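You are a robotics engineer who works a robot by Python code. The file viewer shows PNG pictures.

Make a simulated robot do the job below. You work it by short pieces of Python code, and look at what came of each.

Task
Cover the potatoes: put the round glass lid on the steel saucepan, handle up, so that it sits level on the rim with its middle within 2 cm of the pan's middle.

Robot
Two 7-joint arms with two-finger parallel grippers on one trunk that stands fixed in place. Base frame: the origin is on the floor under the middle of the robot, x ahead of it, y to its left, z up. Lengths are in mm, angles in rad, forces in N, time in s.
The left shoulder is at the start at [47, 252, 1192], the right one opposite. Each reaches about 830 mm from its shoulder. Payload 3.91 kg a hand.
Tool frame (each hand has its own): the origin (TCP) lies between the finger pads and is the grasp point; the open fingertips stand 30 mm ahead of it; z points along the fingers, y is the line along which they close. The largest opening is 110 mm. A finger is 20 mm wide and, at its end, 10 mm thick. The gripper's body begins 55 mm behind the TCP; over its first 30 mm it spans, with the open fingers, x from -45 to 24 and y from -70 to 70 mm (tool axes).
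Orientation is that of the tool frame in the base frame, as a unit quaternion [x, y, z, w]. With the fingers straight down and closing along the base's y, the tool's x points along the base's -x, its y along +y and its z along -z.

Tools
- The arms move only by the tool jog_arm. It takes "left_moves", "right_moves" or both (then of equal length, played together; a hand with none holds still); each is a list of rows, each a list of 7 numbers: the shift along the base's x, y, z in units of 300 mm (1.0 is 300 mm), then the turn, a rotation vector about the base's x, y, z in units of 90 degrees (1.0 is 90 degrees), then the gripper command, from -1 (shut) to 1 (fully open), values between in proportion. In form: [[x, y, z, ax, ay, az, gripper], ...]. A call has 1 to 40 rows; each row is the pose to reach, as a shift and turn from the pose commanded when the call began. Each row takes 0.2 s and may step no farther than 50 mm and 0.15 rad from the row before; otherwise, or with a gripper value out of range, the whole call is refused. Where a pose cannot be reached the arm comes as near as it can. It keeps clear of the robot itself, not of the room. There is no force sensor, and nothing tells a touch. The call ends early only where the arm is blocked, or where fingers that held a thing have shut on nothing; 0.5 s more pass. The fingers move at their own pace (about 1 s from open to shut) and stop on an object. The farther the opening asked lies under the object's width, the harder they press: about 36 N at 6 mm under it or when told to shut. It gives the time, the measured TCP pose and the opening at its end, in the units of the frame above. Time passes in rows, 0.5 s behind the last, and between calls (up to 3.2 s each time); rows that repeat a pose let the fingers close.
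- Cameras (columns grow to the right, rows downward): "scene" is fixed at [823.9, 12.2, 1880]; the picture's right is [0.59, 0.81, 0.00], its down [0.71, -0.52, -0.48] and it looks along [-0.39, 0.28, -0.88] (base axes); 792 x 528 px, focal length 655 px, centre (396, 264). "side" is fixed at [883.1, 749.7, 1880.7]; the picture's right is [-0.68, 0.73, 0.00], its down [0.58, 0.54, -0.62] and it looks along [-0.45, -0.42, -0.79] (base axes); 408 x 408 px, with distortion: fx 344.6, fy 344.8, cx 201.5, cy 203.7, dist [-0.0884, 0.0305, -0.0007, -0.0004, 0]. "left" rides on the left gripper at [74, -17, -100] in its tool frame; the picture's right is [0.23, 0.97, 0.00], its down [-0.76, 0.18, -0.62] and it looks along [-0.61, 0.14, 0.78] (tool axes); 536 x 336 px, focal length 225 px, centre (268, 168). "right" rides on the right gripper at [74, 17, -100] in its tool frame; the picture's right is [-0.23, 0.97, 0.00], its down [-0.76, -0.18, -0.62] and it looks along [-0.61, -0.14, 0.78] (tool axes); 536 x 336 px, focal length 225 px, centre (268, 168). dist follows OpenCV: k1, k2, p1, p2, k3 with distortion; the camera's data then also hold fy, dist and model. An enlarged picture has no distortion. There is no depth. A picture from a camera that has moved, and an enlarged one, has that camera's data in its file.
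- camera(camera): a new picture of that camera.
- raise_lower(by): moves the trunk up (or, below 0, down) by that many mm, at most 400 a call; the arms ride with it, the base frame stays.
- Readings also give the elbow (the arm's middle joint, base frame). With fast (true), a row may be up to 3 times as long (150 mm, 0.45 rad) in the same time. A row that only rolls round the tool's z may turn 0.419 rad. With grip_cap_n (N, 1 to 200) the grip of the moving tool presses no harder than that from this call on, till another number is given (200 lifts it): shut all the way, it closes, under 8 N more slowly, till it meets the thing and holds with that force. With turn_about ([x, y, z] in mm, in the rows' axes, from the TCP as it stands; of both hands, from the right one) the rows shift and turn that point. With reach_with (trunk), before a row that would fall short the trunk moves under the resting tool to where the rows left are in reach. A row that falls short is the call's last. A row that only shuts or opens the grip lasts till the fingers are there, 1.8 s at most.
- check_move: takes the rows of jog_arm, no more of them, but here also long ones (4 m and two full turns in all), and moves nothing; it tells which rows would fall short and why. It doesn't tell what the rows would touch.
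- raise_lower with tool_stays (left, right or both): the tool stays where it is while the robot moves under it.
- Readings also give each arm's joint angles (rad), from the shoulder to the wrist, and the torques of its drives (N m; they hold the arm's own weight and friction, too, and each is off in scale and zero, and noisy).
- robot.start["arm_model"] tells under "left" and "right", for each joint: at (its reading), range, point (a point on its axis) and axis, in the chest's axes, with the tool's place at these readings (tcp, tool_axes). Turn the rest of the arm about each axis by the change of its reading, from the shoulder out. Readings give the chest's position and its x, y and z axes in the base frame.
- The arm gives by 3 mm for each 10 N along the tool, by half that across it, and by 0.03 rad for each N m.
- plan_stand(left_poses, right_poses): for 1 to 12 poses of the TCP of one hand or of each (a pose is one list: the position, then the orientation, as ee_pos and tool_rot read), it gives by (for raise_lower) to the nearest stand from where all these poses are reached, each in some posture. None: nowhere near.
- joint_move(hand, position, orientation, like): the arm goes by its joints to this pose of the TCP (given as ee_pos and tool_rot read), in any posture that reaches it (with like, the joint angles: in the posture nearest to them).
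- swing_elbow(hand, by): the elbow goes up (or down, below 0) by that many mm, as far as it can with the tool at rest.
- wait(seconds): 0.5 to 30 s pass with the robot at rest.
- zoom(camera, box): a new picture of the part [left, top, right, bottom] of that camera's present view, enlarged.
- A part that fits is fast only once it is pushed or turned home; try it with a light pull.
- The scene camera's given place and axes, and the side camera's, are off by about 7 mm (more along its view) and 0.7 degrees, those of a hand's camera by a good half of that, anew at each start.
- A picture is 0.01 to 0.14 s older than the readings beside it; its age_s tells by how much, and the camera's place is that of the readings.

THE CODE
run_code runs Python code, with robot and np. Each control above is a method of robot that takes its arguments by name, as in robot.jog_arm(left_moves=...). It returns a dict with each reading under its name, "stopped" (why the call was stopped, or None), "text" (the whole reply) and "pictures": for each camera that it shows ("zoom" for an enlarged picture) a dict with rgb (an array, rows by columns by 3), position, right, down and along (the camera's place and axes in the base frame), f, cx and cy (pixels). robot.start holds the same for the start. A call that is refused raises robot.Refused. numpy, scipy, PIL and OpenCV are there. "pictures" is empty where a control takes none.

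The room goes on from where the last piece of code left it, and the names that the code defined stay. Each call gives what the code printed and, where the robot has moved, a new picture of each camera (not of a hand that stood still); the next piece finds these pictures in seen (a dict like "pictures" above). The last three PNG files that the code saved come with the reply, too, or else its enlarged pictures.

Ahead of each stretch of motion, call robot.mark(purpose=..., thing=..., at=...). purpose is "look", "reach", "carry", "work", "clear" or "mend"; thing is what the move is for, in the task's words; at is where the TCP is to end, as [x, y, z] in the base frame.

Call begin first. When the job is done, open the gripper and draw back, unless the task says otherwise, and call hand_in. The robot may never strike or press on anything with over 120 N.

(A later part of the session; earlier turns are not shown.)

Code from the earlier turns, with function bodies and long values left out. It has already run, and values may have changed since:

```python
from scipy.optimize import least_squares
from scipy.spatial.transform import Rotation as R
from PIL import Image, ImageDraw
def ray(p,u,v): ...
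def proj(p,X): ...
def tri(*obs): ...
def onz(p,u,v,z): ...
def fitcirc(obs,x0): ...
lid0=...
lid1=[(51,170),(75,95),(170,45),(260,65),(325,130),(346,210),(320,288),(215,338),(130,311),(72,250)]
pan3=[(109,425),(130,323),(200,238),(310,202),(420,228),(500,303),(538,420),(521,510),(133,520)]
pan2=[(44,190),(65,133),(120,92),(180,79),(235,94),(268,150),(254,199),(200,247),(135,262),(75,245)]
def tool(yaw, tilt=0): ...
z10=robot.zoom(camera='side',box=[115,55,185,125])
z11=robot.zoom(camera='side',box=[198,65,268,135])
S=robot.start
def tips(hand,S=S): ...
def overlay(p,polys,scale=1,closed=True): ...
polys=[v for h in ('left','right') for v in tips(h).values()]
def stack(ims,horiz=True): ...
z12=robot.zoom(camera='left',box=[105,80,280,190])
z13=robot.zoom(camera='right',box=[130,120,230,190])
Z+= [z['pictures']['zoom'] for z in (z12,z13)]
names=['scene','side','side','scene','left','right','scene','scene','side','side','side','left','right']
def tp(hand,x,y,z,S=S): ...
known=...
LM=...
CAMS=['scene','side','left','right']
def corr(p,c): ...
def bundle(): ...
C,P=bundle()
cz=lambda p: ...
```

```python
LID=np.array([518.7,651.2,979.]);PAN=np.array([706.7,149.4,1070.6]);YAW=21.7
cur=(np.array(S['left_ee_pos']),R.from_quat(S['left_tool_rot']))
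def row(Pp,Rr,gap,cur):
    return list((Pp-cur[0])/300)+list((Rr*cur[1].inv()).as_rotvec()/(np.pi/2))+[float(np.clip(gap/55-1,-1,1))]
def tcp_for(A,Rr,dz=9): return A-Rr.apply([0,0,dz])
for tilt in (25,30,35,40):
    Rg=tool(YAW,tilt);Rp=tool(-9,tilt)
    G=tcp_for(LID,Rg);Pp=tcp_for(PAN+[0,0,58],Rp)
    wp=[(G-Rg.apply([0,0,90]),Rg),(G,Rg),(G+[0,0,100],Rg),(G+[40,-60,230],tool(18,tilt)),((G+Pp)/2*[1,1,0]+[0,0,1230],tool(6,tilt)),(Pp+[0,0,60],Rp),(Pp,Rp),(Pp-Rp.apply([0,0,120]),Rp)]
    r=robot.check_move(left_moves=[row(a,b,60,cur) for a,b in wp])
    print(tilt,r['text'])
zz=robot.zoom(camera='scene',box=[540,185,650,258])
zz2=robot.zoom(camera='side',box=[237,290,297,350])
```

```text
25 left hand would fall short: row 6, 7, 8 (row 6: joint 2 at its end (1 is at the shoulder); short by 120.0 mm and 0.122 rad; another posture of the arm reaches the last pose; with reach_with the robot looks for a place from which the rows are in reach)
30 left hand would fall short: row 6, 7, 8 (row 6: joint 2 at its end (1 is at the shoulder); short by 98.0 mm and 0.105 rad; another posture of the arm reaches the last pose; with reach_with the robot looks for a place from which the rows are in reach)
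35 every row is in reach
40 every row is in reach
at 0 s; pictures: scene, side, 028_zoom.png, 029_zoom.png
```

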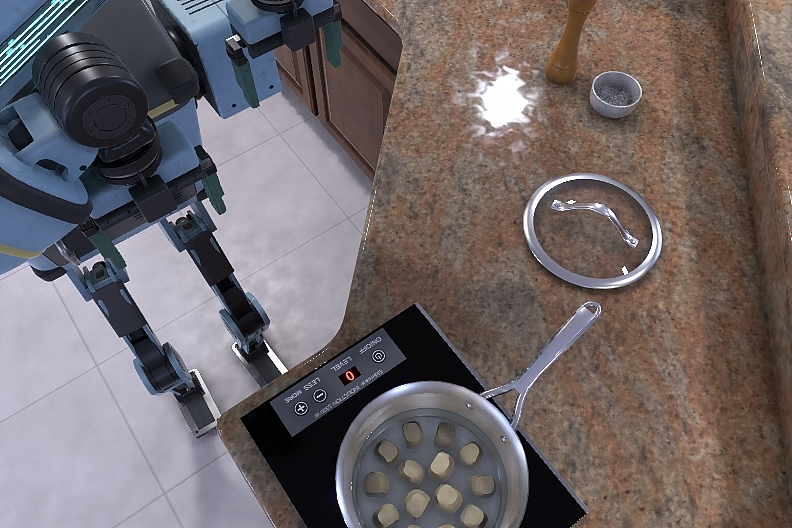

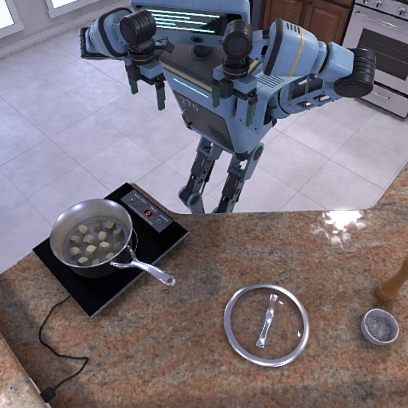

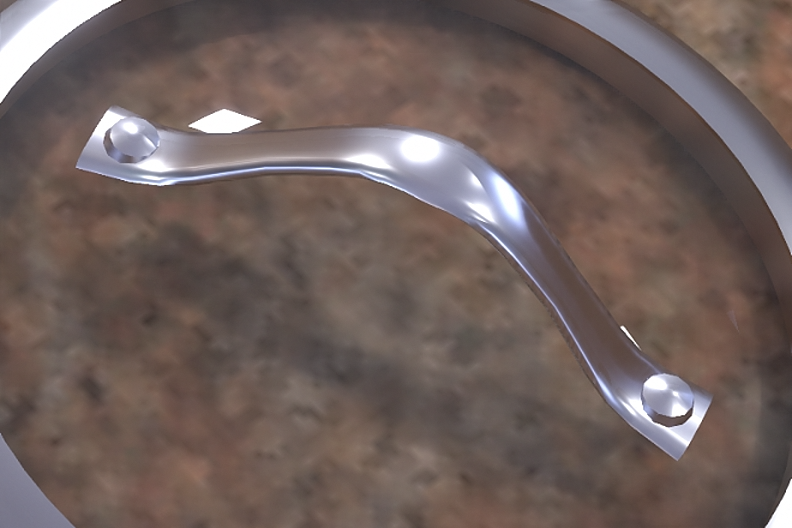

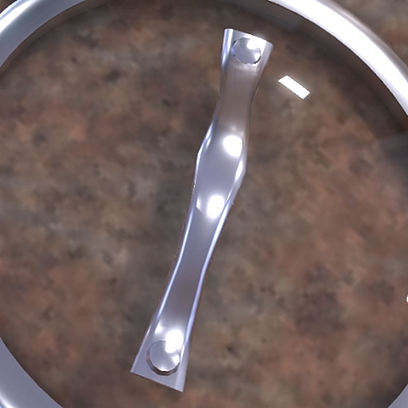

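```python
a=zz['pictures']['zoom'];a['cam']='scene';b=zz2['pictures']['zoom'];b['cam']='side'
print('rivets',tri((cz(a),131,138),(cz(b),247,50)),tri((cz(a),667,398),(cz(b),164,356)))
for z in (975,978,981):
    l=onz(cz(b),196,163,z);r_=onz(cz(b),245,173,z);print(z,l.round(1),r_.round(1),np.linalg.norm(l-r_).round(1),proj(cz(a),[l,r_]).round(0).tolist())
print('mill',onz(cz(Z[0]),*( (np.array([561,72])-[396,264])*Z[0]['f']/655.2+[Z[0]['cx'],Z[0]['cy']]),920))
from scipy.spatial.transform import Slerp
from scipy.special import comb
def bez(cp,t):
    cp=np.array(cp,float);n=len(cp)-1
    return sum(comb(n,i)*np.outer(t**i*(1-t)**(n-i),cp[i]) for i in range(n+1))
def path(cp,R0,R1,g0,g1,n):
    t=np.linspace(0,1,600);Q=bez(cp,t);s=np.r_[0,np.cumsum(np.linalg.norm(np.diff(Q,axis=0),axis=1))]
    u=np.arange(1,n+1)/n;u=(1-np.cos(np.pi*u))/2
    Pp=np.c_[[np.interp(u*s[-1],s,Q[:,k]) for k in range(3)]].T
    Rs=Slerp([0,1],R.concatenate([R0,R1]))(u)
    return [(Pp[i],Rs[i],g0+(g1-g0)*u[i]) for i in range(n)]
TILT=38
Rg=tool(YAW,TILT);Rp=tool(-9,TILT)
G=tcp_for(LID,Rg);PRE=G-Rg.apply([0,0,70])
p1=path([cur[0],[330,500,1260],PRE-Rg.apply([0,0,90]),PRE],cur[1],Rg,110,60,17)
rows1=[row(*w,cur) for w in p1]
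print(np.round([np.linalg.norm(p1[i+1][0]-p1[i][0]) for i in range(len(p1)-1)]))
Pp=tcp_for(PAN+[0,0,58],Rp)
p2=path([G,G+[0,0,260],G+[0,0,330],Pp+[-40,150,130],Pp+[0,0,110],Pp+[0,0,40]],Rg,Rp,0,0,18)
for w in p2: print(w[0].round(0), round(np.linalg.norm((w[0]+w[1].apply([0,0,9]))[:2]-[668,445])))
print(robot.check_move(left_moves=rows1+[row(G,Rg,60,cur)]+[row(*w,cur) for w in p2]+[row(Pp,Rp,0,cur)])['text'])
```

```text
rivets (array([454.9, 625.3, 943.9]), [np.float64(0.1), np.float64(0.1)]) (array([582.5, 676.9, 943.8]), [np.float64(0.1), np.float64(0.1)])
975 [522.8 642.8 975. ] [512.5 659.7 975. ] 19.8 [[417.0, 221.0], [438.0, 156.0]]
978 [524.  643.1 978. ] [513.7 660.  978. ] 19.8 [[425.0, 217.0], [446.0, 152.0]]
981 [525.2 643.5 981. ] [515.  660.3 981. ] 19.7 [[433.0, 212.0], [454.0, 147.0]]
mill [208.28112684 867.90459772 920.        ]
[13. 22. 29. 36. 41. 45. 47. 48. 47. 45. 41. 36. 29. 22. 13.  4.]
[514. 649. 992.] 255
[ 514.  649. 1009.] 254
[ 514.  649. 1037.] 254
[ 514.  648. 1075.] 253
[ 516.  643. 1122.] 248
[ 522.  629. 1174.] 233
[ 536.  595. 1221.] 197
[ 557.  542. 1249.] 143
[ 581.  481. 1261.] 89
[ 605.  420. 1264.] 62
[ 628.  360. 1261.] 92
[ 649.  304. 1253.] 142
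[ 667.  253. 1243.] 192
[ 682.  210. 1231.] 236
[ 693.  177. 1215.] 270
[ 699.  157. 1197.] 291
[ 701.  151. 1181.] 298
[ 701.  150. 1176.] 298
every row is in reach
at 0 s; pictures: scene, side
```

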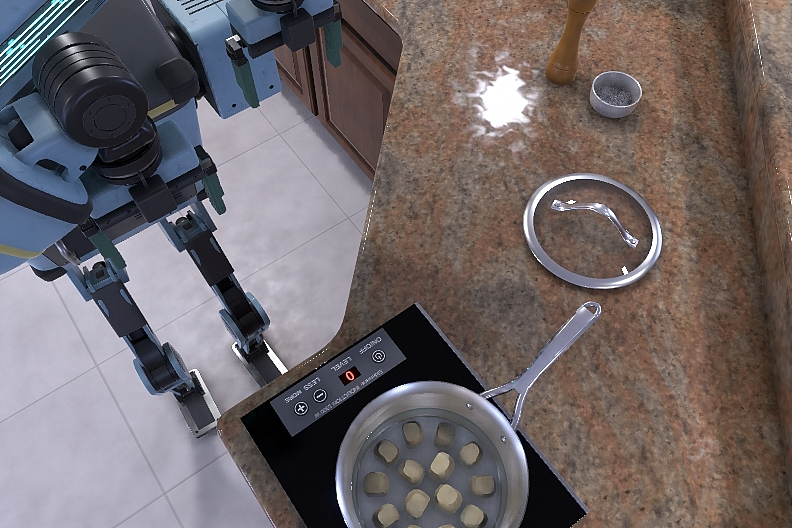

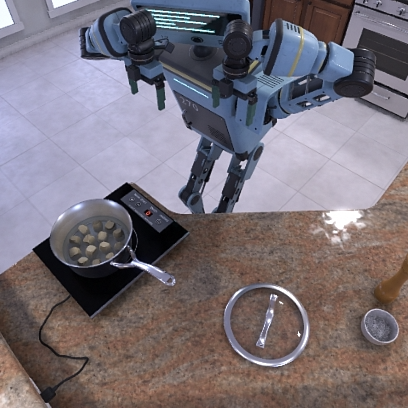

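```python
def show(r):
    print({k:v for k,v in r.items() if k not in('pictures','text') and not k.startswith('right_j')})
def go(p,**kw):
    global cur
    r=robot.jog_arm(left_moves=[row(*w,cur) for w in p],**kw)
    cur=(np.array(p[-1][0]),p[-1][1]);show(r)
    print('err',(np.array(r['left_ee_pos'])-cur[0]).round(1),np.degrees((R.from_quat(r['left_tool_rot'])*cur[1].inv()).as_rotvec()).round(2))
    return r
robot.mark(purpose='reach',thing='glass lid',at=[float(v) for v in G.round(1)])
r1=go(p1)
```

```text
{'stopped': None, 'clock': 3.9, 'left_ee_pos': [472.9, 633.2, 1039.7], 'left_tool_rot': [-0.18, 0.928, 0.059, 0.319], 'left_finger_gap': 59.6, 'left_joint angles': [1.082, 1.663, -0.792, 1.714, -1.857, 0.911, -2.55], 'left_joint torques': [6.54, 10.91, 11.61, -0.09, -0.22, -0.53, 0.03], 'left_elbow': [56.4, 586.8, 1213.3], 'right_ee_pos': [363.1, 36.9, 1302.3], 'right_tool_rot': [0.0, 1.0, 0.0, 0.001], 'right_finger_gap': 109.9, 'right_elbow': [341.9, -235.7, 1350.3], "left joints allow a turn about the tool's z of": [0.349, -5.411], 'trunk travel left (down, up)': [-449.0, 65.0], 'chest position': [27.9, -0.2, 1197.7], 'chest axes': [[0.9352, 0.0, -0.3541], [0.0, 1.0, 0.0], [0.3541, 0.0, 0.9352]]}
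err [-0.6 -0.  -1.6] [-0.33 -0.    0.15]
at 4 s; pictures: scene, left, side
```

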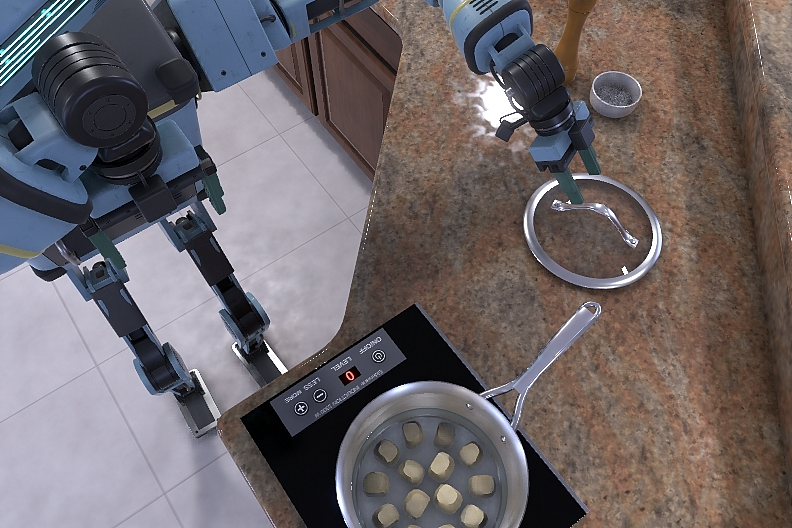

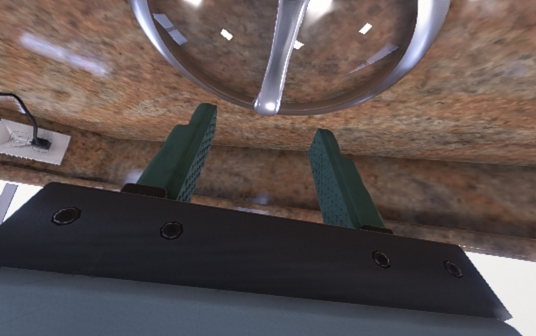

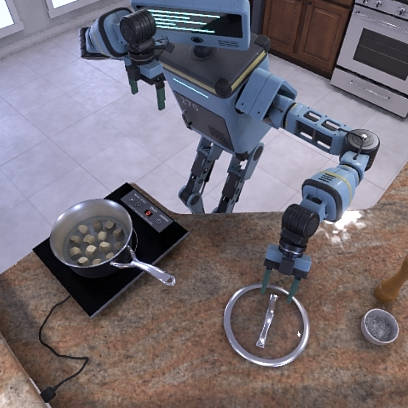

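```python
def zm(cam,box):
    p=robot.zoom(camera=cam,box=box)['pictures']['zoom'];p['cam']=cam;return p
def circ(c,r,z=None,n=72):
    t=np.linspace(0,2*np.pi,n,endpoint=False);return np.c_[c[0]+r*np.cos(t),c[1]+r*np.sin(t),np.full(n,c[2] if z is None else z)]
h1=zm('left',[110,0,460,220]);s1=zm('scene',[515,130,680,240]);d1=zm('side',[245,250,315,320])
ey=Rg.apply([0,1,0])
polys=list(tips('left',r1).values())+[circ(LID,119.4,923.9),np.array([LID+10*ey,LID-10*ey]),np.array([P['f1'],P['f2']])]
overlay(cz(h1),polys,3).save('a.png');overlay(cz(s1),polys,2).save('b.png');overlay(cz(d1),polys,2).save('c.png')
```

```text
at 4 s; pictures: a.png, b.png, c.png
```

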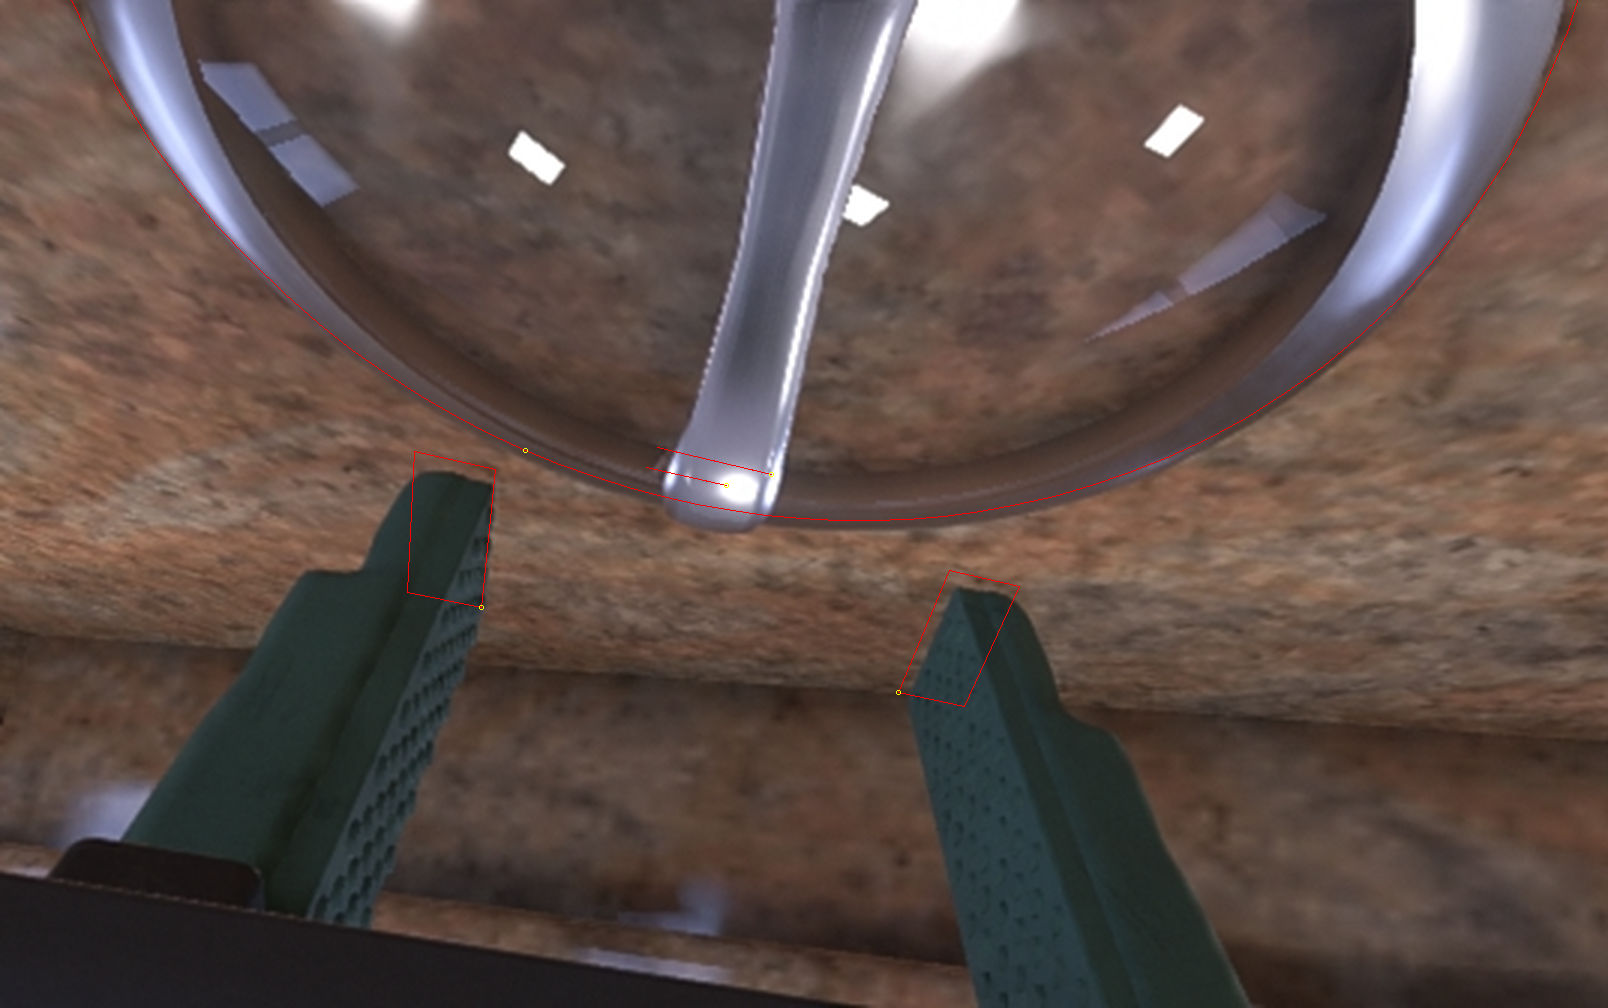

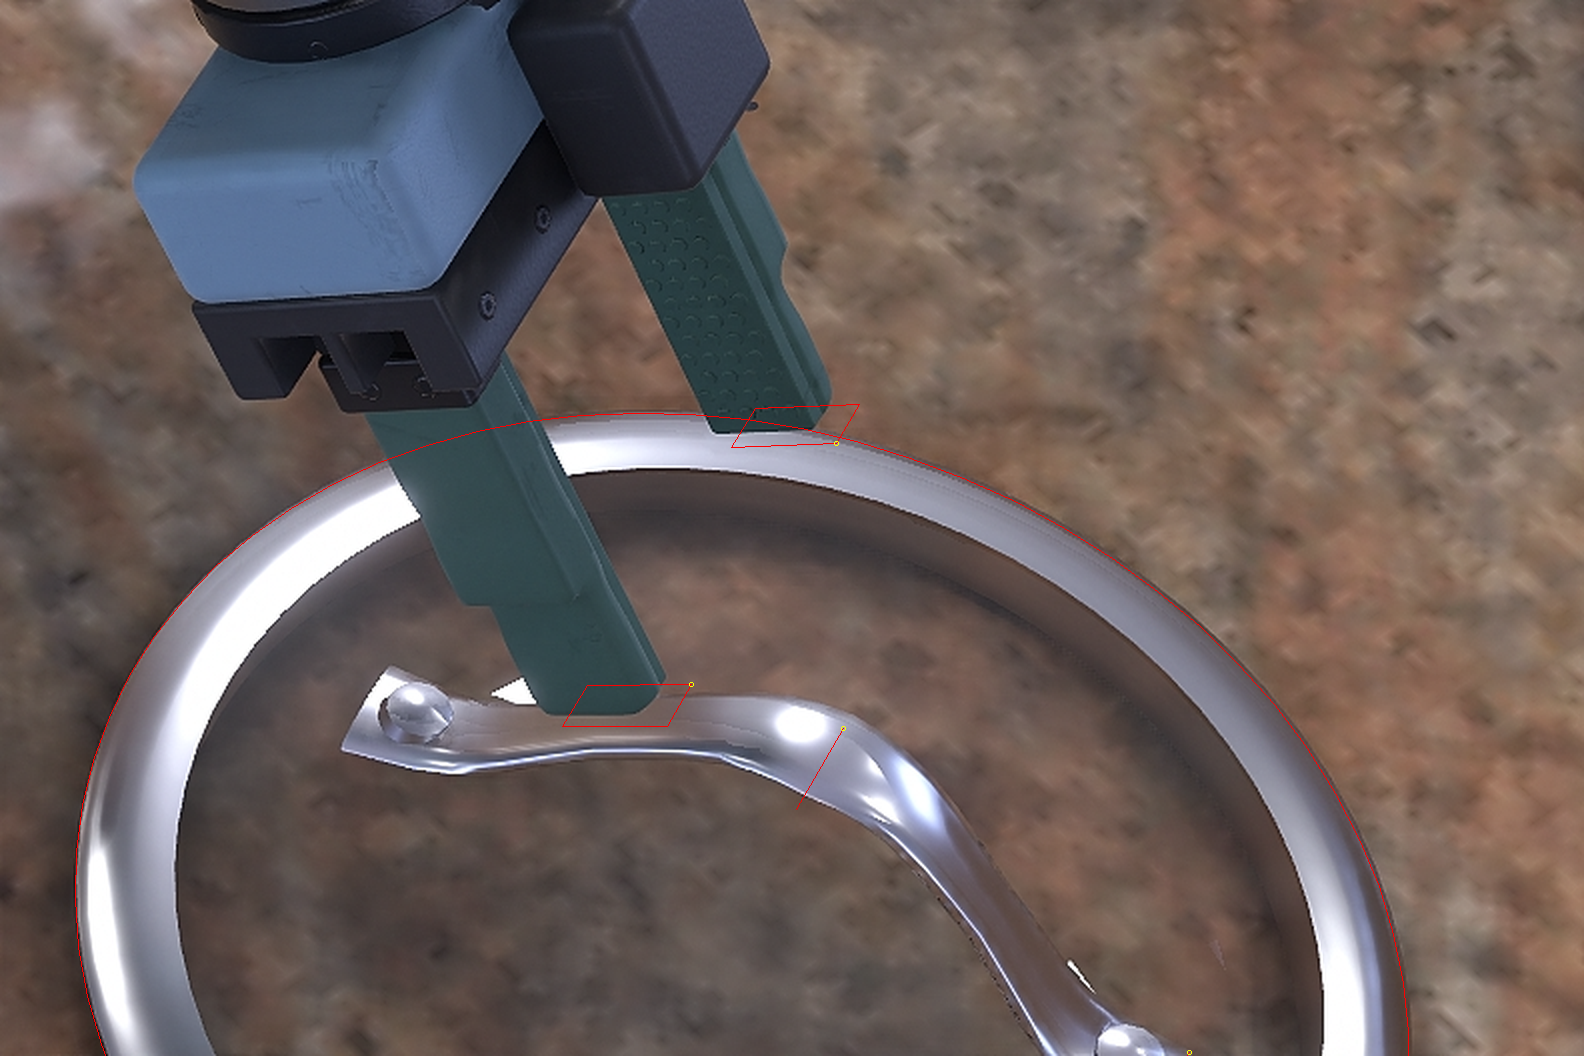

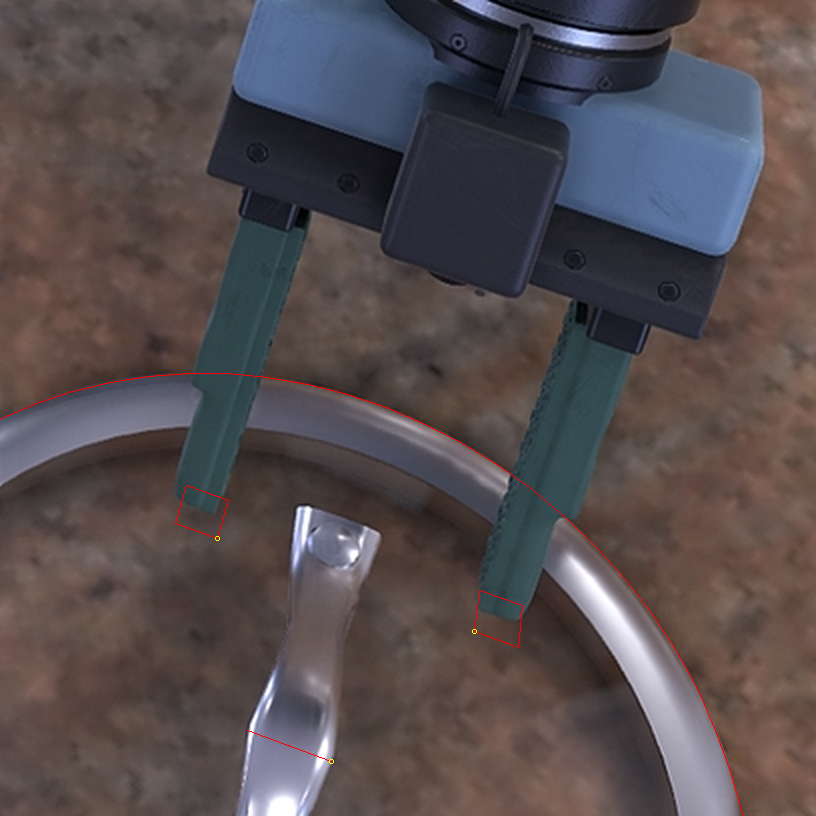

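```python
g=r1['left_finger_gap']/2
known+=[(h1,493/3,483/3,tp('left',10,-g,30,r1)),(h1,959/3,588/3,tp('left',10,g,30,r1)),(h1,908/3,704/3,tp('left',-10,g,30,r1)),
(s1,667/2,680/2,tp('left',-10,-g,30,r1)),(s1,813/2,430/2,tp('left',-10,g,30,r1)),(s1,712/2,434/2,tp('left',10,g,30,r1)),
(d1,217/2,515/2,tp('left',-10,-g,30,r1)),(d1,476/2,611/2,tp('left',-10,g,30,r1))]
kdir=[np.array([0,0,-1.])]*(len(known)-8)+[Rg.apply([0,0,1])]*8
lidh=[(u/3,v/3) for u,v in [(78,5),(150,140),(240,248),(440,408),(860,530),(1090,503),(1290,392),(1450,237),(1563,8)]]
lidl=[(95,222),(107,172),(130,283),(330,56),(420,84),(451,143),(425,215)]
LM['wl']=[(d1,248/2,731/2),(h1,664/3,485/3)]
LM['wr']=[(d1,335/2,752/2),(h1,781/3,497/3)]
del LM['wl'],LM['wr']
def bundle2(sl):
    keys=list(LM)
    x0=np.r_[np.zeros(24),0,518,651,924,119,706,149,1070,116,np.concatenate([tri(*LM[k])[0] for k in keys])]
    def e(q,u,v,X):
        dist=(X-q['position'])@q['along']
        return (proj(q,X)[0]-[u,v])*dist/q['f']
    def res(x):
        C={c:x[6*i:6*i+6] for i,c in enumerate(CAMS)};r=[];cache={}
        def q(p):
            if id(p) not in cache: cache[id(p)]=corr(p,C[p['cam']])
            return cache[id(p)]
        for c in CAMS: r+=list(C[c]/(np.array([6,6,10,.6,.6,.6])*(1 if c in('scene','side') else .6)))
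        r.append(x[24]/sl)
        for (p,u,v,X),d in zip(known,kdir): r+=list(e(q(p),u,v,X+d*x[24])/(0.8 if p['cam'] in('scene','side') else 0.4))
        for i,k in enumerate(keys):
            for p,u,v in LM[k]: r+=list(e(q(p),u,v,x[33+3*i:36+3*i])/0.9)
        for c,obs in ((x[25:29],[(Z[0],lid0),(Z[1],lid1),(h1,lidh),(Z[4],lidl)]),(x[29:33],[(Z[3],pan3),(Z[2],pan2)])):
            for p,pts in obs:
                for u,v in pts:
                    X=onz(q(p),u,v,c[2]);r.append((np.hypot(X[0]-c[0],X[1]-c[1])-c[3])/1.5)
        return np.array(r)
    s=least_squares(res,x0,loss='soft_l1',max_nfev=30)
    C={c:s.x[6*i:6*i+6] for i,c in enumerate(CAMS)}
    P={k:s.x[33+3*i:36+3*i] for i,k in enumerate(keys)}
    print('cost',s.cost,'max',np.abs(s.fun[25:]).max(),'dL',s.x[24].round(1),'lid',s.x[25:29].round(1),'pan',s.x[29:33].round(1))
    for c in C: print(c,C[c].round(2))
    print({k:P[k].round(1).tolist() for k in ('rn','rf','hole','hobc','plus','hob2')})
    # apex top from the hand camera's silhouette
    o,d=ray(corr(h1,C['left']),718/3,531/3);c=s.x[25:27];t=((c-o[:2])@d[:2])/(d[:2]@d[:2]);print('apex top',(o+t*d).round(1))
    o,d=ray(corr(h1,C['left']),722/3,490/3);t=((c-o[:2])@d[:2])/(d[:2]@d[:2]);print('widest',(o+t*d).round(1))
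    return C,P,s.x[25:29],s.x[29:33]
B1=bundle2(0.01);B2=bundle2(5)
```

```text
cost 44.84778319772501 max 3.925625038086307 dL -0.0 lid [522.5 653.9 922.6 120. ] pan [ 709.4  148.4 1070.1  116.8]
scene [-5.86 -6.85 -4.79  0.58  0.25 -0.28]
side [-3.47  0.14 -0.18  0.14 -0.22  0.05]
left [ 0.88 -0.59 10.31 -0.3  -0.07 -0.3 ]
right [ 4.01 -1.01 -2.57  0.26  0.15  0.32]
{'rn': [458.5, 628.6, 941.2], 'rf': [586.7, 678.9, 943.6], 'hole': [670.5, 439.8, 1108.9], 'hobc': [474.6, 300.8, 964.5], 'plus': [514.2, 68.8, 967.3], 'hob2': [857.6, 301.2, 967.0]}
apex top [521.8 655.4 989. ]
widest [522.  654.9 981.1]
cost 42.3332088346545 max 3.95369828186343 dL -3.5 lid [520.3 652.9 925.3 119.8] pan [ 708.1  148.6 1072.7  116.7]
scene [-3.52 -7.1  -5.91  0.7   0.06 -0.26]
side [-2.62  0.11 -0.61  0.29 -0.24 -0.05]
left [ 0.93  2.14  7.66 -0.09 -0.07 -0.36]
right [ 4.14  1.66 -5.22  0.45  0.11  0.25]
{'rn': [456.4, 627.7, 944.1], 'rf': [584.3, 678.1, 945.9], 'hole': [669.1, 439.5, 1111.2], 'hobc': [473.2, 300.5, 967.8], 'plus': [513.0, 68.7, 970.5], 'hob2': [855.6, 301.2, 969.0]}
apex top [519.5 654.4 991.8]
widest [519.7 654.  983.9]
at 4 s; pictures: none, as the robot has not moved
```

```python
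C={k:(B1[0][k]+B2[0][k])/2 for k in CAMS}
LIDC=(B1[2]+B2[2])/2;PANC=(B1[3]+B2[3])/2
LID=np.array([521.8,653.9,982.5])
G=tcp_for(LID,Rg,8)
robot.mark(purpose='reach',thing='glass lid',at=[float(v) for v in G.round(1)])
p=path([cur[0],G],Rg,Rg,60,45,5)+[(G,Rg,0)]
r2=go(p)
h2=zm('left',[110,0,460,220]);s2=zm('scene',[505,150,685,310]);d2=zm('side',[210,270,325,385])
```

```text
{'stopped': None, 'clock': 5.9, 'left_ee_pos': [516.5, 653.0, 989.1], 'left_tool_rot': [-0.179, 0.928, 0.06, 0.32], 'left_finger_gap': 0.1, 'left_joint angles': [1.077, 1.457, -0.778, 1.491, -1.944, 0.897, -2.649], 'left_joint torques': [8.69, 11.05, 11.48, 0.62, -0.08, -0.5, -0.01], 'left_elbow': [101.1, 581.5, 1159.3], 'right_ee_pos': [363.1, 36.9, 1302.2], 'right_tool_rot': [0.0, 1.0, 0.0, 0.001], 'right_finger_gap': 109.9, 'right_elbow': [341.9, -235.7, 1350.3], "left joints allow a turn about the tool's z of": [0.349, -6.283], 'trunk travel left (down, up)': [-449.0, 65.0], 'chest position': [27.9, -0.2, 1197.7], 'chest axes': [[0.9352, 0.0, -0.3541], [0.0, 1.0, 0.0], [0.3541, 0.0, 0.9352]]}
err [-0.7  0.9  0.3] [-0.16 -0.08  0.07]
at 6 s; pictures: scene, left, side, 039_zoom.png, 040_zoom.png, 041_zoom.png
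```

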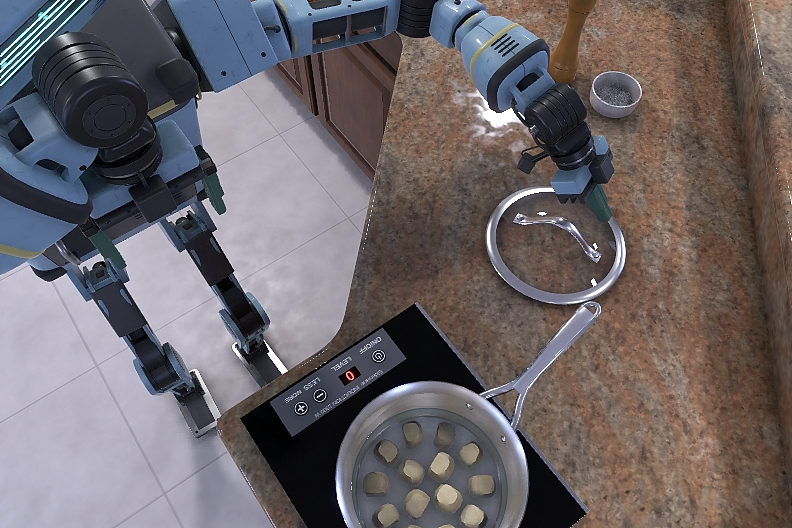

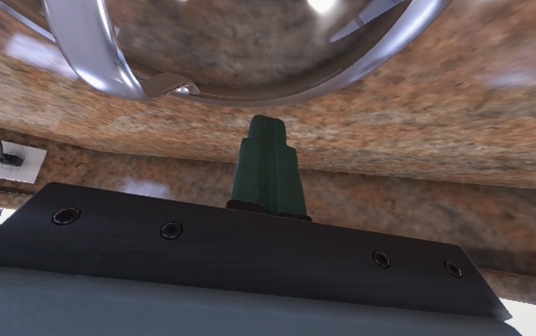

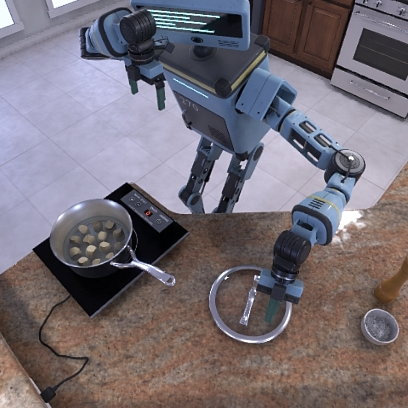

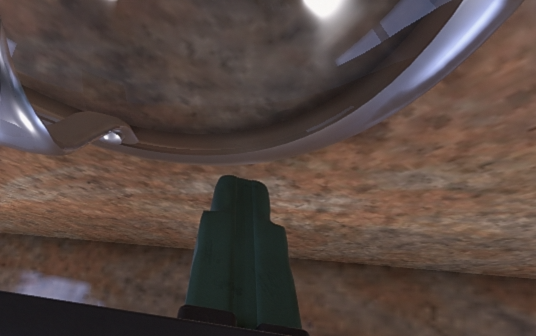

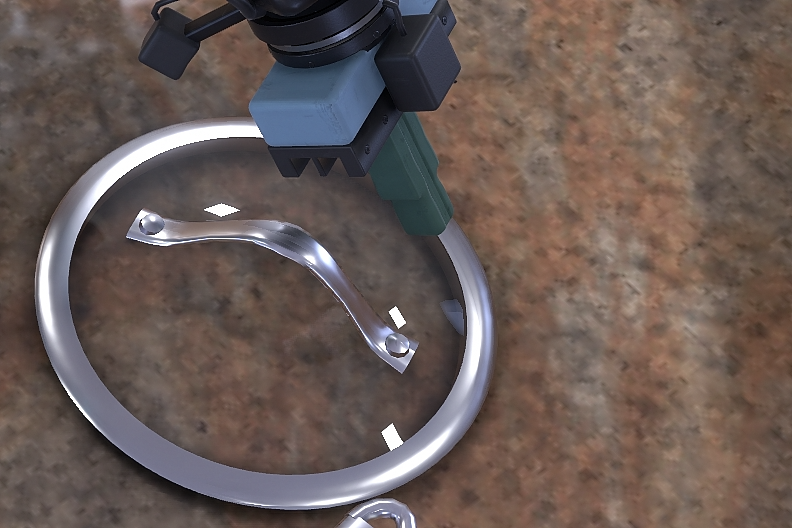

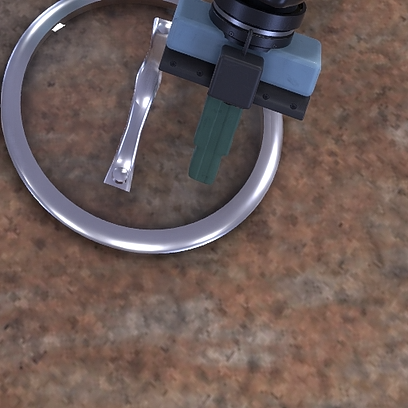

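```python
rn,e1=tri((cz(s2),152,223),(cz(d2),163,27));rf,e2=tri((cz(s2),397,344),(cz(d2),121,174))
print(rn,e1,rf,e2)
zr=943.7
a_=onz(cz(s2),152,223,942.7);b_=onz(cz(s2),397,344,944.7);print(a_,b_,(a_+b_)/2,np.degrees(np.arctan2(*(b_-a_)[1::-1])))
l0=[(36,285),(60,200),(130,138),(225,117),(468,245),(494,330),(478,405),(410,478),(295,509),(170,480),(75,400)]
l1=[(1,100),(30,8),(282,145),(258,205),(155,253),(70,227),(15,165)]
print(fitcirc([(cz(s2),l0),(cz(d2),l1)],[500,590,920,100]))
s3=zm('scene',[470,165,650,325]);d3=zm('side',[195,250,310,365])
for cam in ('scene','side'):
    im=robot.camera(camera=cam)['pictures'][cam]['rgb'].astype(int)
    print(cam,(np.abs(im-r2['pictures'][cam]['rgb']).max(2)>40).sum() if r2['pictures'] else (np.abs(im-seen[cam]['rgb']).max(2)>40).sum())
```

```text
[442.1 554.3 946.2] [np.float64(0.4), np.float64(0.4)] [568.3 608.  944. ] [np.float64(0.4), np.float64(0.4)]
[440.31317452 556.40929553 942.7       ] [568.90539963 607.46750036 944.7       ] [504.60928707 581.93839795 943.7       ] 21.655807067351155
(array([505.1, 579.4, 928.4, 120. ]), array([-2.1, -0.9, -0.1, -1.8, -2. , -1.3, -1.2, -0.5,  0.1, -0.4, -1.8,
       -2.1,  7.7,  1.5,  2.9,  2.4,  0.7, -0.9]))
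scene 0
side 0
at 6 s; pictures: 043_zoom.png, 044_zoom.png
```

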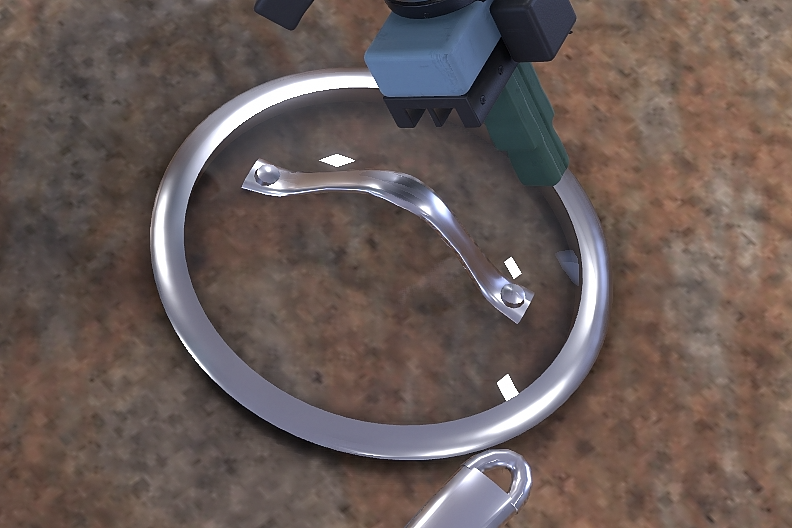

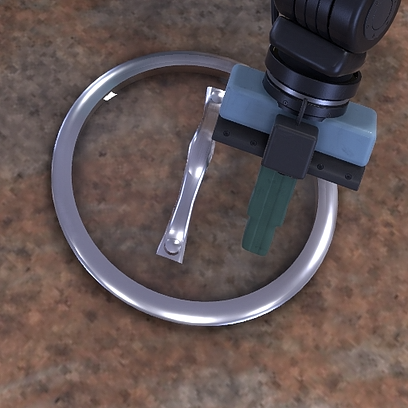

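```python
old=(onz(cz(Z[0]),275,178,942.7)+onz(cz(Z[0]),520,297,944.7))/2
old2=(onz(cz(Z[1]),221,96,942.7)+onz(cz(Z[1]),178,252,944.7))/2
new=(onz(cz(s3),267,174,942.7)+onz(cz(s3),512,294,944.7))/2
new2=(onz(cz(d3),217,100,942.7)+onz(cz(d3),173,244,944.7))/2
print(old,old2,new,new2,LIDC)
sh=(new-old+new2-old2)/2
LID2=LID+sh;G2=tcp_for(LID2,Rg,8);print(LID2,G2)
back=-Rg.apply([0,0,1])
pm=path([cur[0],cur[0]+back*50+[0,0,25],G2+back*75+[0,0,15],G2+back*60,G2],Rg,Rg,0,55,11)
pm=[(a,b,min(55,55*(i+1)/6)) for i,(a,b,g) in enumerate(pm)]
for a,b,g in pm:
    print(a.round(0),'lat',round((a-LID2)@ey,1),'tip low',round((a+Rg.apply([10,0,30]))[2],1),'gap',round(g))
Pp=tcp_for(np.r_[PANC[:2],PANC[2]+LID[2]-LIDC[2]],Rp,8)
p2=path([G2,G2+[0,0,230],G2+[-30,10,330],Pp+[-60,170,120],Pp+[0,0,105],Pp+[0,0,40]],Rg,Rp,0,0,20)
for w in p2: print(w[0].round(0), round(np.linalg.norm((w[0]+w[1].apply([0,0,9]))[:2]-[670,450])))
print(robot.check_move(left_moves=[row(*w,cur) for w in pm+p2]+[row(Pp,Rp,0,cur),row(Pp-Rp.apply([0,0,130]),Rp,0,cur)])['text'])
```

```text
[521.26702078 653.39617275 943.7       ] [521.60065182 653.25124214 943.7       ] [504.47106792 581.72920214 943.7       ] [505.51093814 581.87293075 943.7       ] [521.41836835 653.36865236 923.94485201 119.88940358]
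[505.35716673 582.377359   982.5       ] [500.78091769 580.55624833 988.80408603]
[516. 651. 992.] lat 60.3 tip low 962.1 gap 9
[ 512.  649. 1001.] lat 59.5 tip low 971.1 gap 18
[ 504.  643. 1014.] lat 56.4 tip low 984.1 gap 28
[ 495.  631. 1028.] lat 49.2 tip low 998.3 gap 37
[ 484.  614. 1040.] lat 37.2 tip low 1010.2 gap 46
[ 475.  592. 1045.] lat 20.3 tip low 1014.9 gap 55
[ 475.  575. 1031.] lat 4.4 tip low 1001.6 gap 55
[ 484.  575. 1013.] lat 0.6 tip low 983.3 gap 55
[ 493.  578. 1000.] lat 0.1 tip low 970.0 gap 55
[499. 580. 992.] lat 0.0 tip low 961.8 gap 55
[501. 581. 989.] lat 0.0 tip low 959.0 gap 55
[501. 581. 993.] 211
[ 501.  581. 1006.] 211
[ 501.  581. 1027.] 211
[ 500.  580. 1056.] 211
[ 500.  579. 1092.] 210
[ 501.  574. 1133.] 207
[ 505.  562. 1178.] 195
[ 518.  534. 1219.] 170
[ 538.  491. 1244.] 133
[ 563.  443. 1255.] 102
[ 588.  395. 1257.] 94
[ 612.  347. 1255.] 116
[ 635.  301. 1249.] 152
[ 655.  260. 1241.] 191
[ 672.  223. 1231.] 228
[ 686.  192. 1220.] 260
[ 696.  168. 1207.] 284
[ 702.  154. 1192.] 299
[ 704.  150. 1181.] 304
[ 704.  149. 1176.] 304
every row is in reach
at 6 s; pictures: scene, side
```

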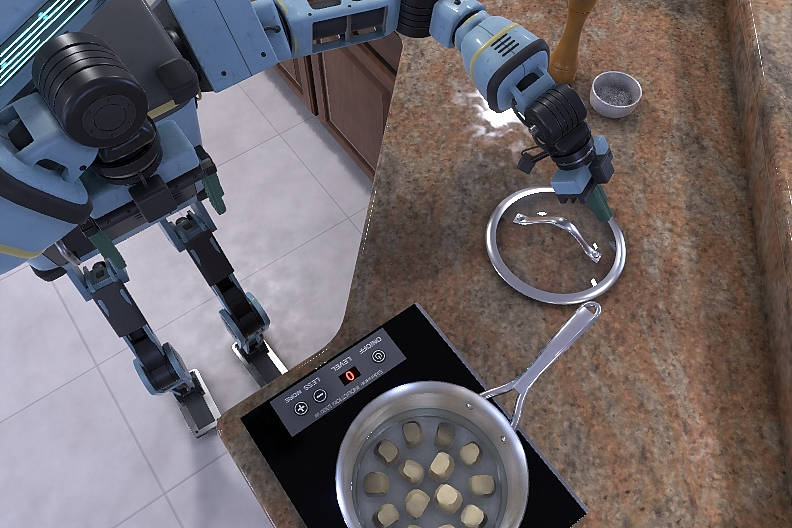

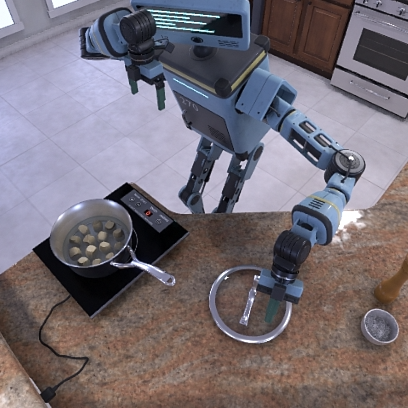

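```python
robot.mark(purpose='mend',thing='glass lid',at=[float(v) for v in G2.round(1)])
r3=go(pm)
s4=zm('scene',[470,165,650,325]);d4=zm('side',[195,250,310,365])
```

```text
{'stopped': None, 'clock': 8.6, 'left_ee_pos': [500.2, 580.0, 989.3], 'left_tool_rot': [-0.18, 0.928, 0.061, 0.322], 'left_finger_gap': 54.9, 'left_joint angles': [1.021, 1.518, -0.782, 1.78, -2.101, 0.946, -2.335], 'left_joint torques': [8.18, 10.22, 11.52, 0.55, -0.34, -0.45, 0.03], 'left_elbow': [89.1, 582.1, 1174.7], 'right_ee_pos': [363.2, 36.8, 1302.3], 'right_tool_rot': [0.0, 1.0, 0.0, 0.001], 'right_finger_gap': 109.9, 'right_elbow': [341.9, -235.7, 1350.3], "left joints allow a turn about the tool's z of": [0.524, -5.236], 'trunk travel left (down, up)': [-449.0, 65.0], 'chest position': [28.0, -0.2, 1197.7], 'chest axes': [[0.9352, 0.0, -0.3541], [0.0, 1.0, 0.0], [0.3541, 0.0, 0.9352]]}
err [-0.6 -0.6  0.5] [-0.05 -0.28  0.2 ]
at 9 s; pictures: scene, left, side, 050_zoom.png, 051_zoom.png
```

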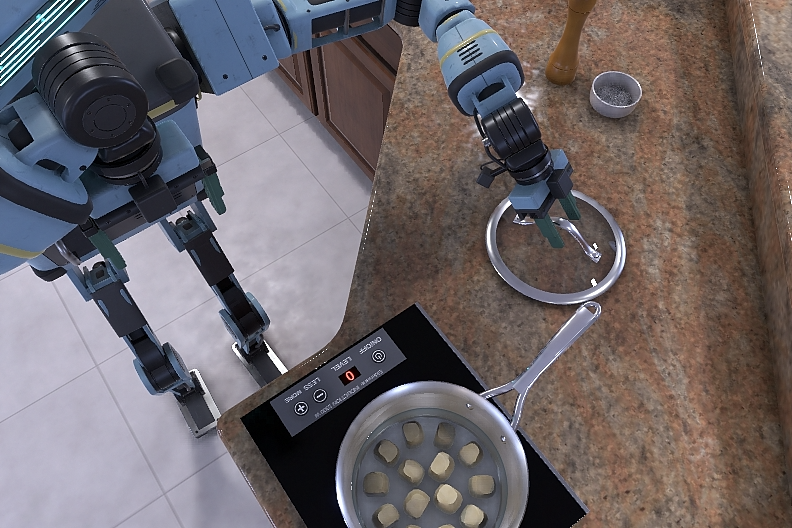

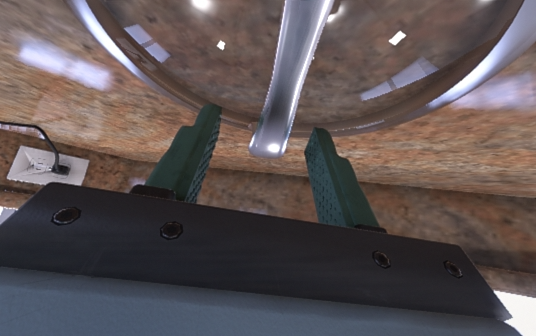

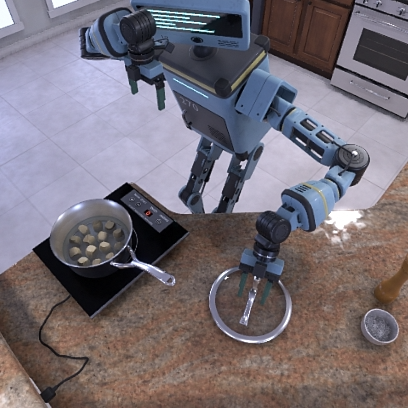

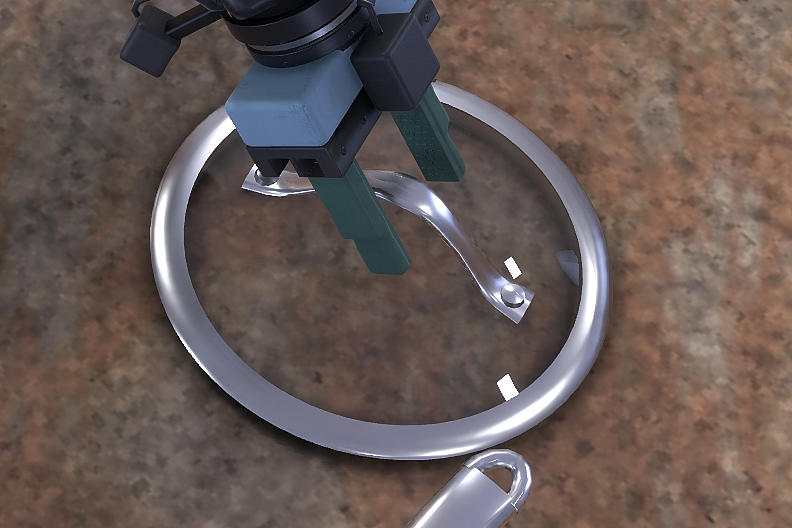

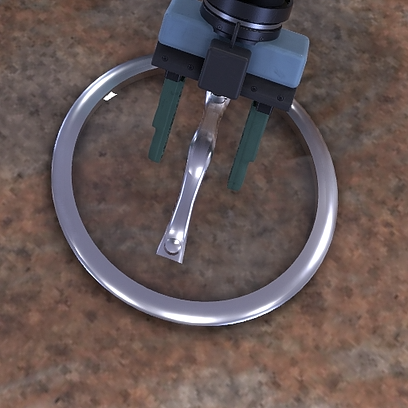

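```python
robot.mark(purpose='reach',thing='glass lid',at=[float(v) for v in G2.round(1)])
r4=go([(G2,Rg,0)])
s5=zm('scene',[470,165,650,325]);d5=zm('side',[195,250,310,365]);h5=robot.camera(camera='left')['pictures']['left'];h5['cam']='left'
```

```text
{'stopped': None, 'clock': 9.3, 'left_ee_pos': [500.2, 580.1, 989.2], 'left_tool_rot': [-0.179, 0.928, 0.062, 0.321], 'left_finger_gap': 19.5, 'left_joint angles': [1.021, 1.518, -0.782, 1.78, -2.103, 0.946, -2.335], 'left_joint torques': [8.15, 10.06, 11.47, 0.61, -0.17, -0.38, 0.02], 'left_elbow': [89.1, 582.1, 1174.7], 'right_ee_pos': [363.2, 36.9, 1302.2], 'right_tool_rot': [0.0, 1.0, 0.0, 0.001], 'right_finger_gap': 109.9, 'right_elbow': [341.9, -235.7, 1350.3], "left joints allow a turn about the tool's z of": [0.524, -5.236], 'trunk travel left (down, up)': [-449.0, 65.0], 'chest position': [27.9, -0.2, 1197.7], 'chest axes': [[0.9352, 0.0, -0.3541], [0.0, 1.0, 0.0], [0.3541, 0.0, 0.9352]]}
err [-0.6 -0.5  0.4] [ 0.07 -0.15  0.14]
at 9 s; pictures: scene, left, side, 054_zoom.png, 055_zoom.png
```

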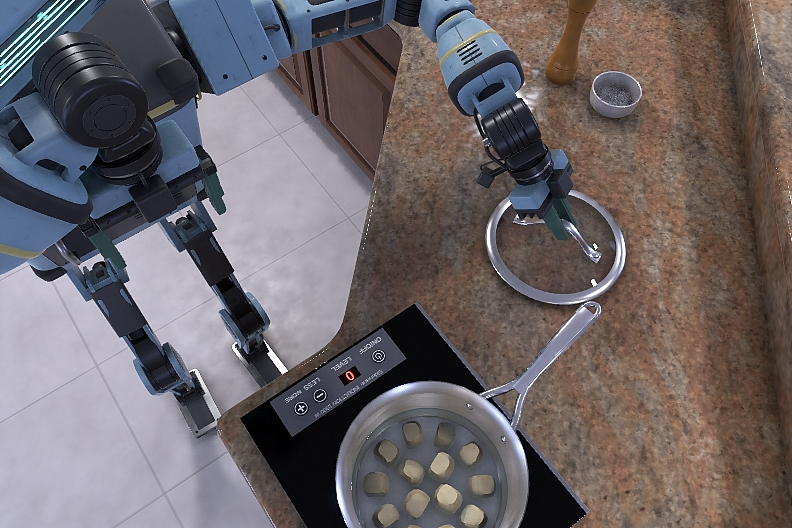

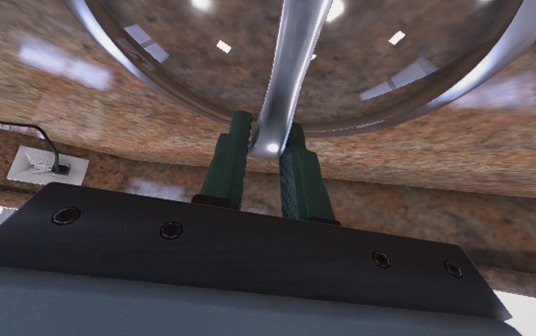

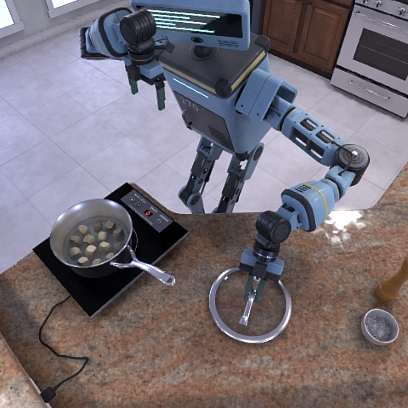

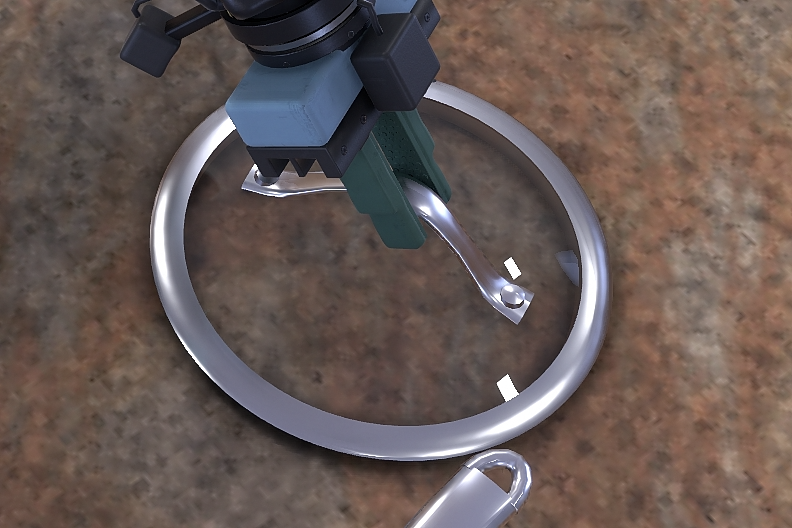

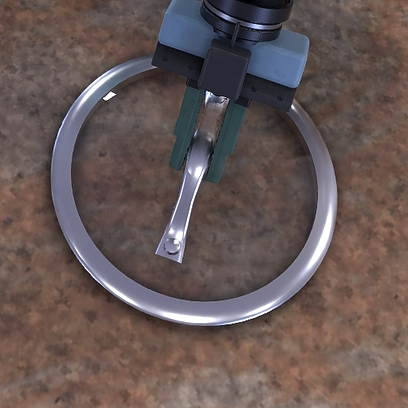

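```python
robot.mark(purpose='carry',thing='glass lid',at=[float(v) for v in Pp.round(1)])
r5=go(p2)
s6=zm('scene',[310,330,600,528]);d6=zm('side',[20,165,160,305]);h6=robot.camera(camera='left')['pictures']['left'];h6['cam']='left'
q6=zm('right',[270,120,420,215])
```

```text
Traceback (most recent call last):
  File "code18", line 3, in <module>
    r5=go(p2)
  File "code10", line 6, in go
    r=robot.jog_arm(left_moves=[row(*w,cur) for w in p],**kw)
Refused: row 8 steps farther than a row can; nothing moved
at 9 s; pictures: scene, side
```

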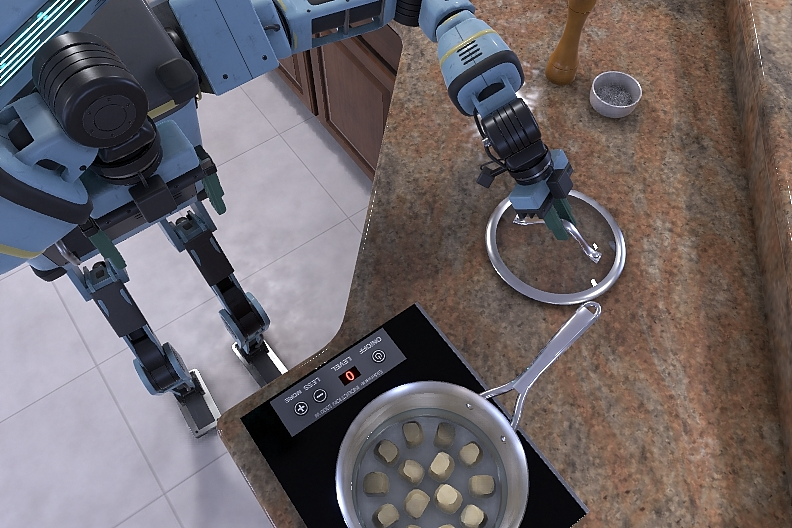

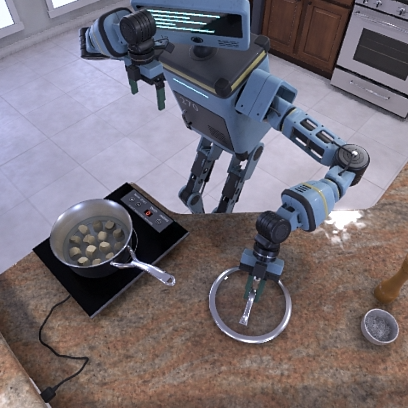

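```python
p2=path([G2,G2+[0,0,230],G2+[-30,10,330],Pp+[-60,170,120],Pp+[0,0,105],Pp+[0,0,45]],Rg,Rp,0,0,25)
t=robot.check_move(left_moves=[row(*w,cur) for w in p2]+[row(Pp,Rp,0,cur)])['text'];print(t)
if 'every row' in t:
    robot.mark(purpose='carry',thing='glass lid',at=[float(v) for v in Pp.round(1)])
    r5=go(p2)
    s6=zm('scene',[310,330,600,528]);d6=zm('side',[20,165,160,305]);h6=robot.camera(camera='left')['pictures']['left'];h6['cam']='left'
    q6=zm('right',[270,120,420,215])
```

```text
every row is in reach
{'stopped': None, 'clock': 14.7, 'left_ee_pos': [703.8, 149.9, 1181.4], 'left_tool_rot': [0.071, 0.943, -0.027, 0.325], 'left_finger_gap': 19.5, 'left_joint angles': [1.892, 0.337, -1.011, 1.18, -2.197, 1.492, -2.604], 'left_joint torques': [22.06, -0.49, 10.65, 2.54, -0.5, -0.98, -0.02], 'left_elbow': [367.6, 336.9, 1195.7], 'right_ee_pos': [363.6, 37.0, 1302.1], 'right_tool_rot': [0.0, 1.0, 0.0, 0.001], 'right_finger_gap': 109.9, 'right_elbow': [340.5, -239.0, 1347.5], "left joints allow a turn about the tool's z of": [0.349, -5.934], 'trunk travel left (down, up)': [-449.0, 65.0], 'chest position': [28.2, -0.1, 1198.1], 'chest axes': [[0.9354, 0.0, -0.3536], [0.0, 1.0, -0.0001], [0.3536, 0.0001, 0.9354]]}
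err [-0.1  0.6  0.2] [-0.28 -0.01  0.29]
at 15 s; pictures: scene, left, side, 062_zoom.png, 063_zoom.png, 065_zoom.png
```

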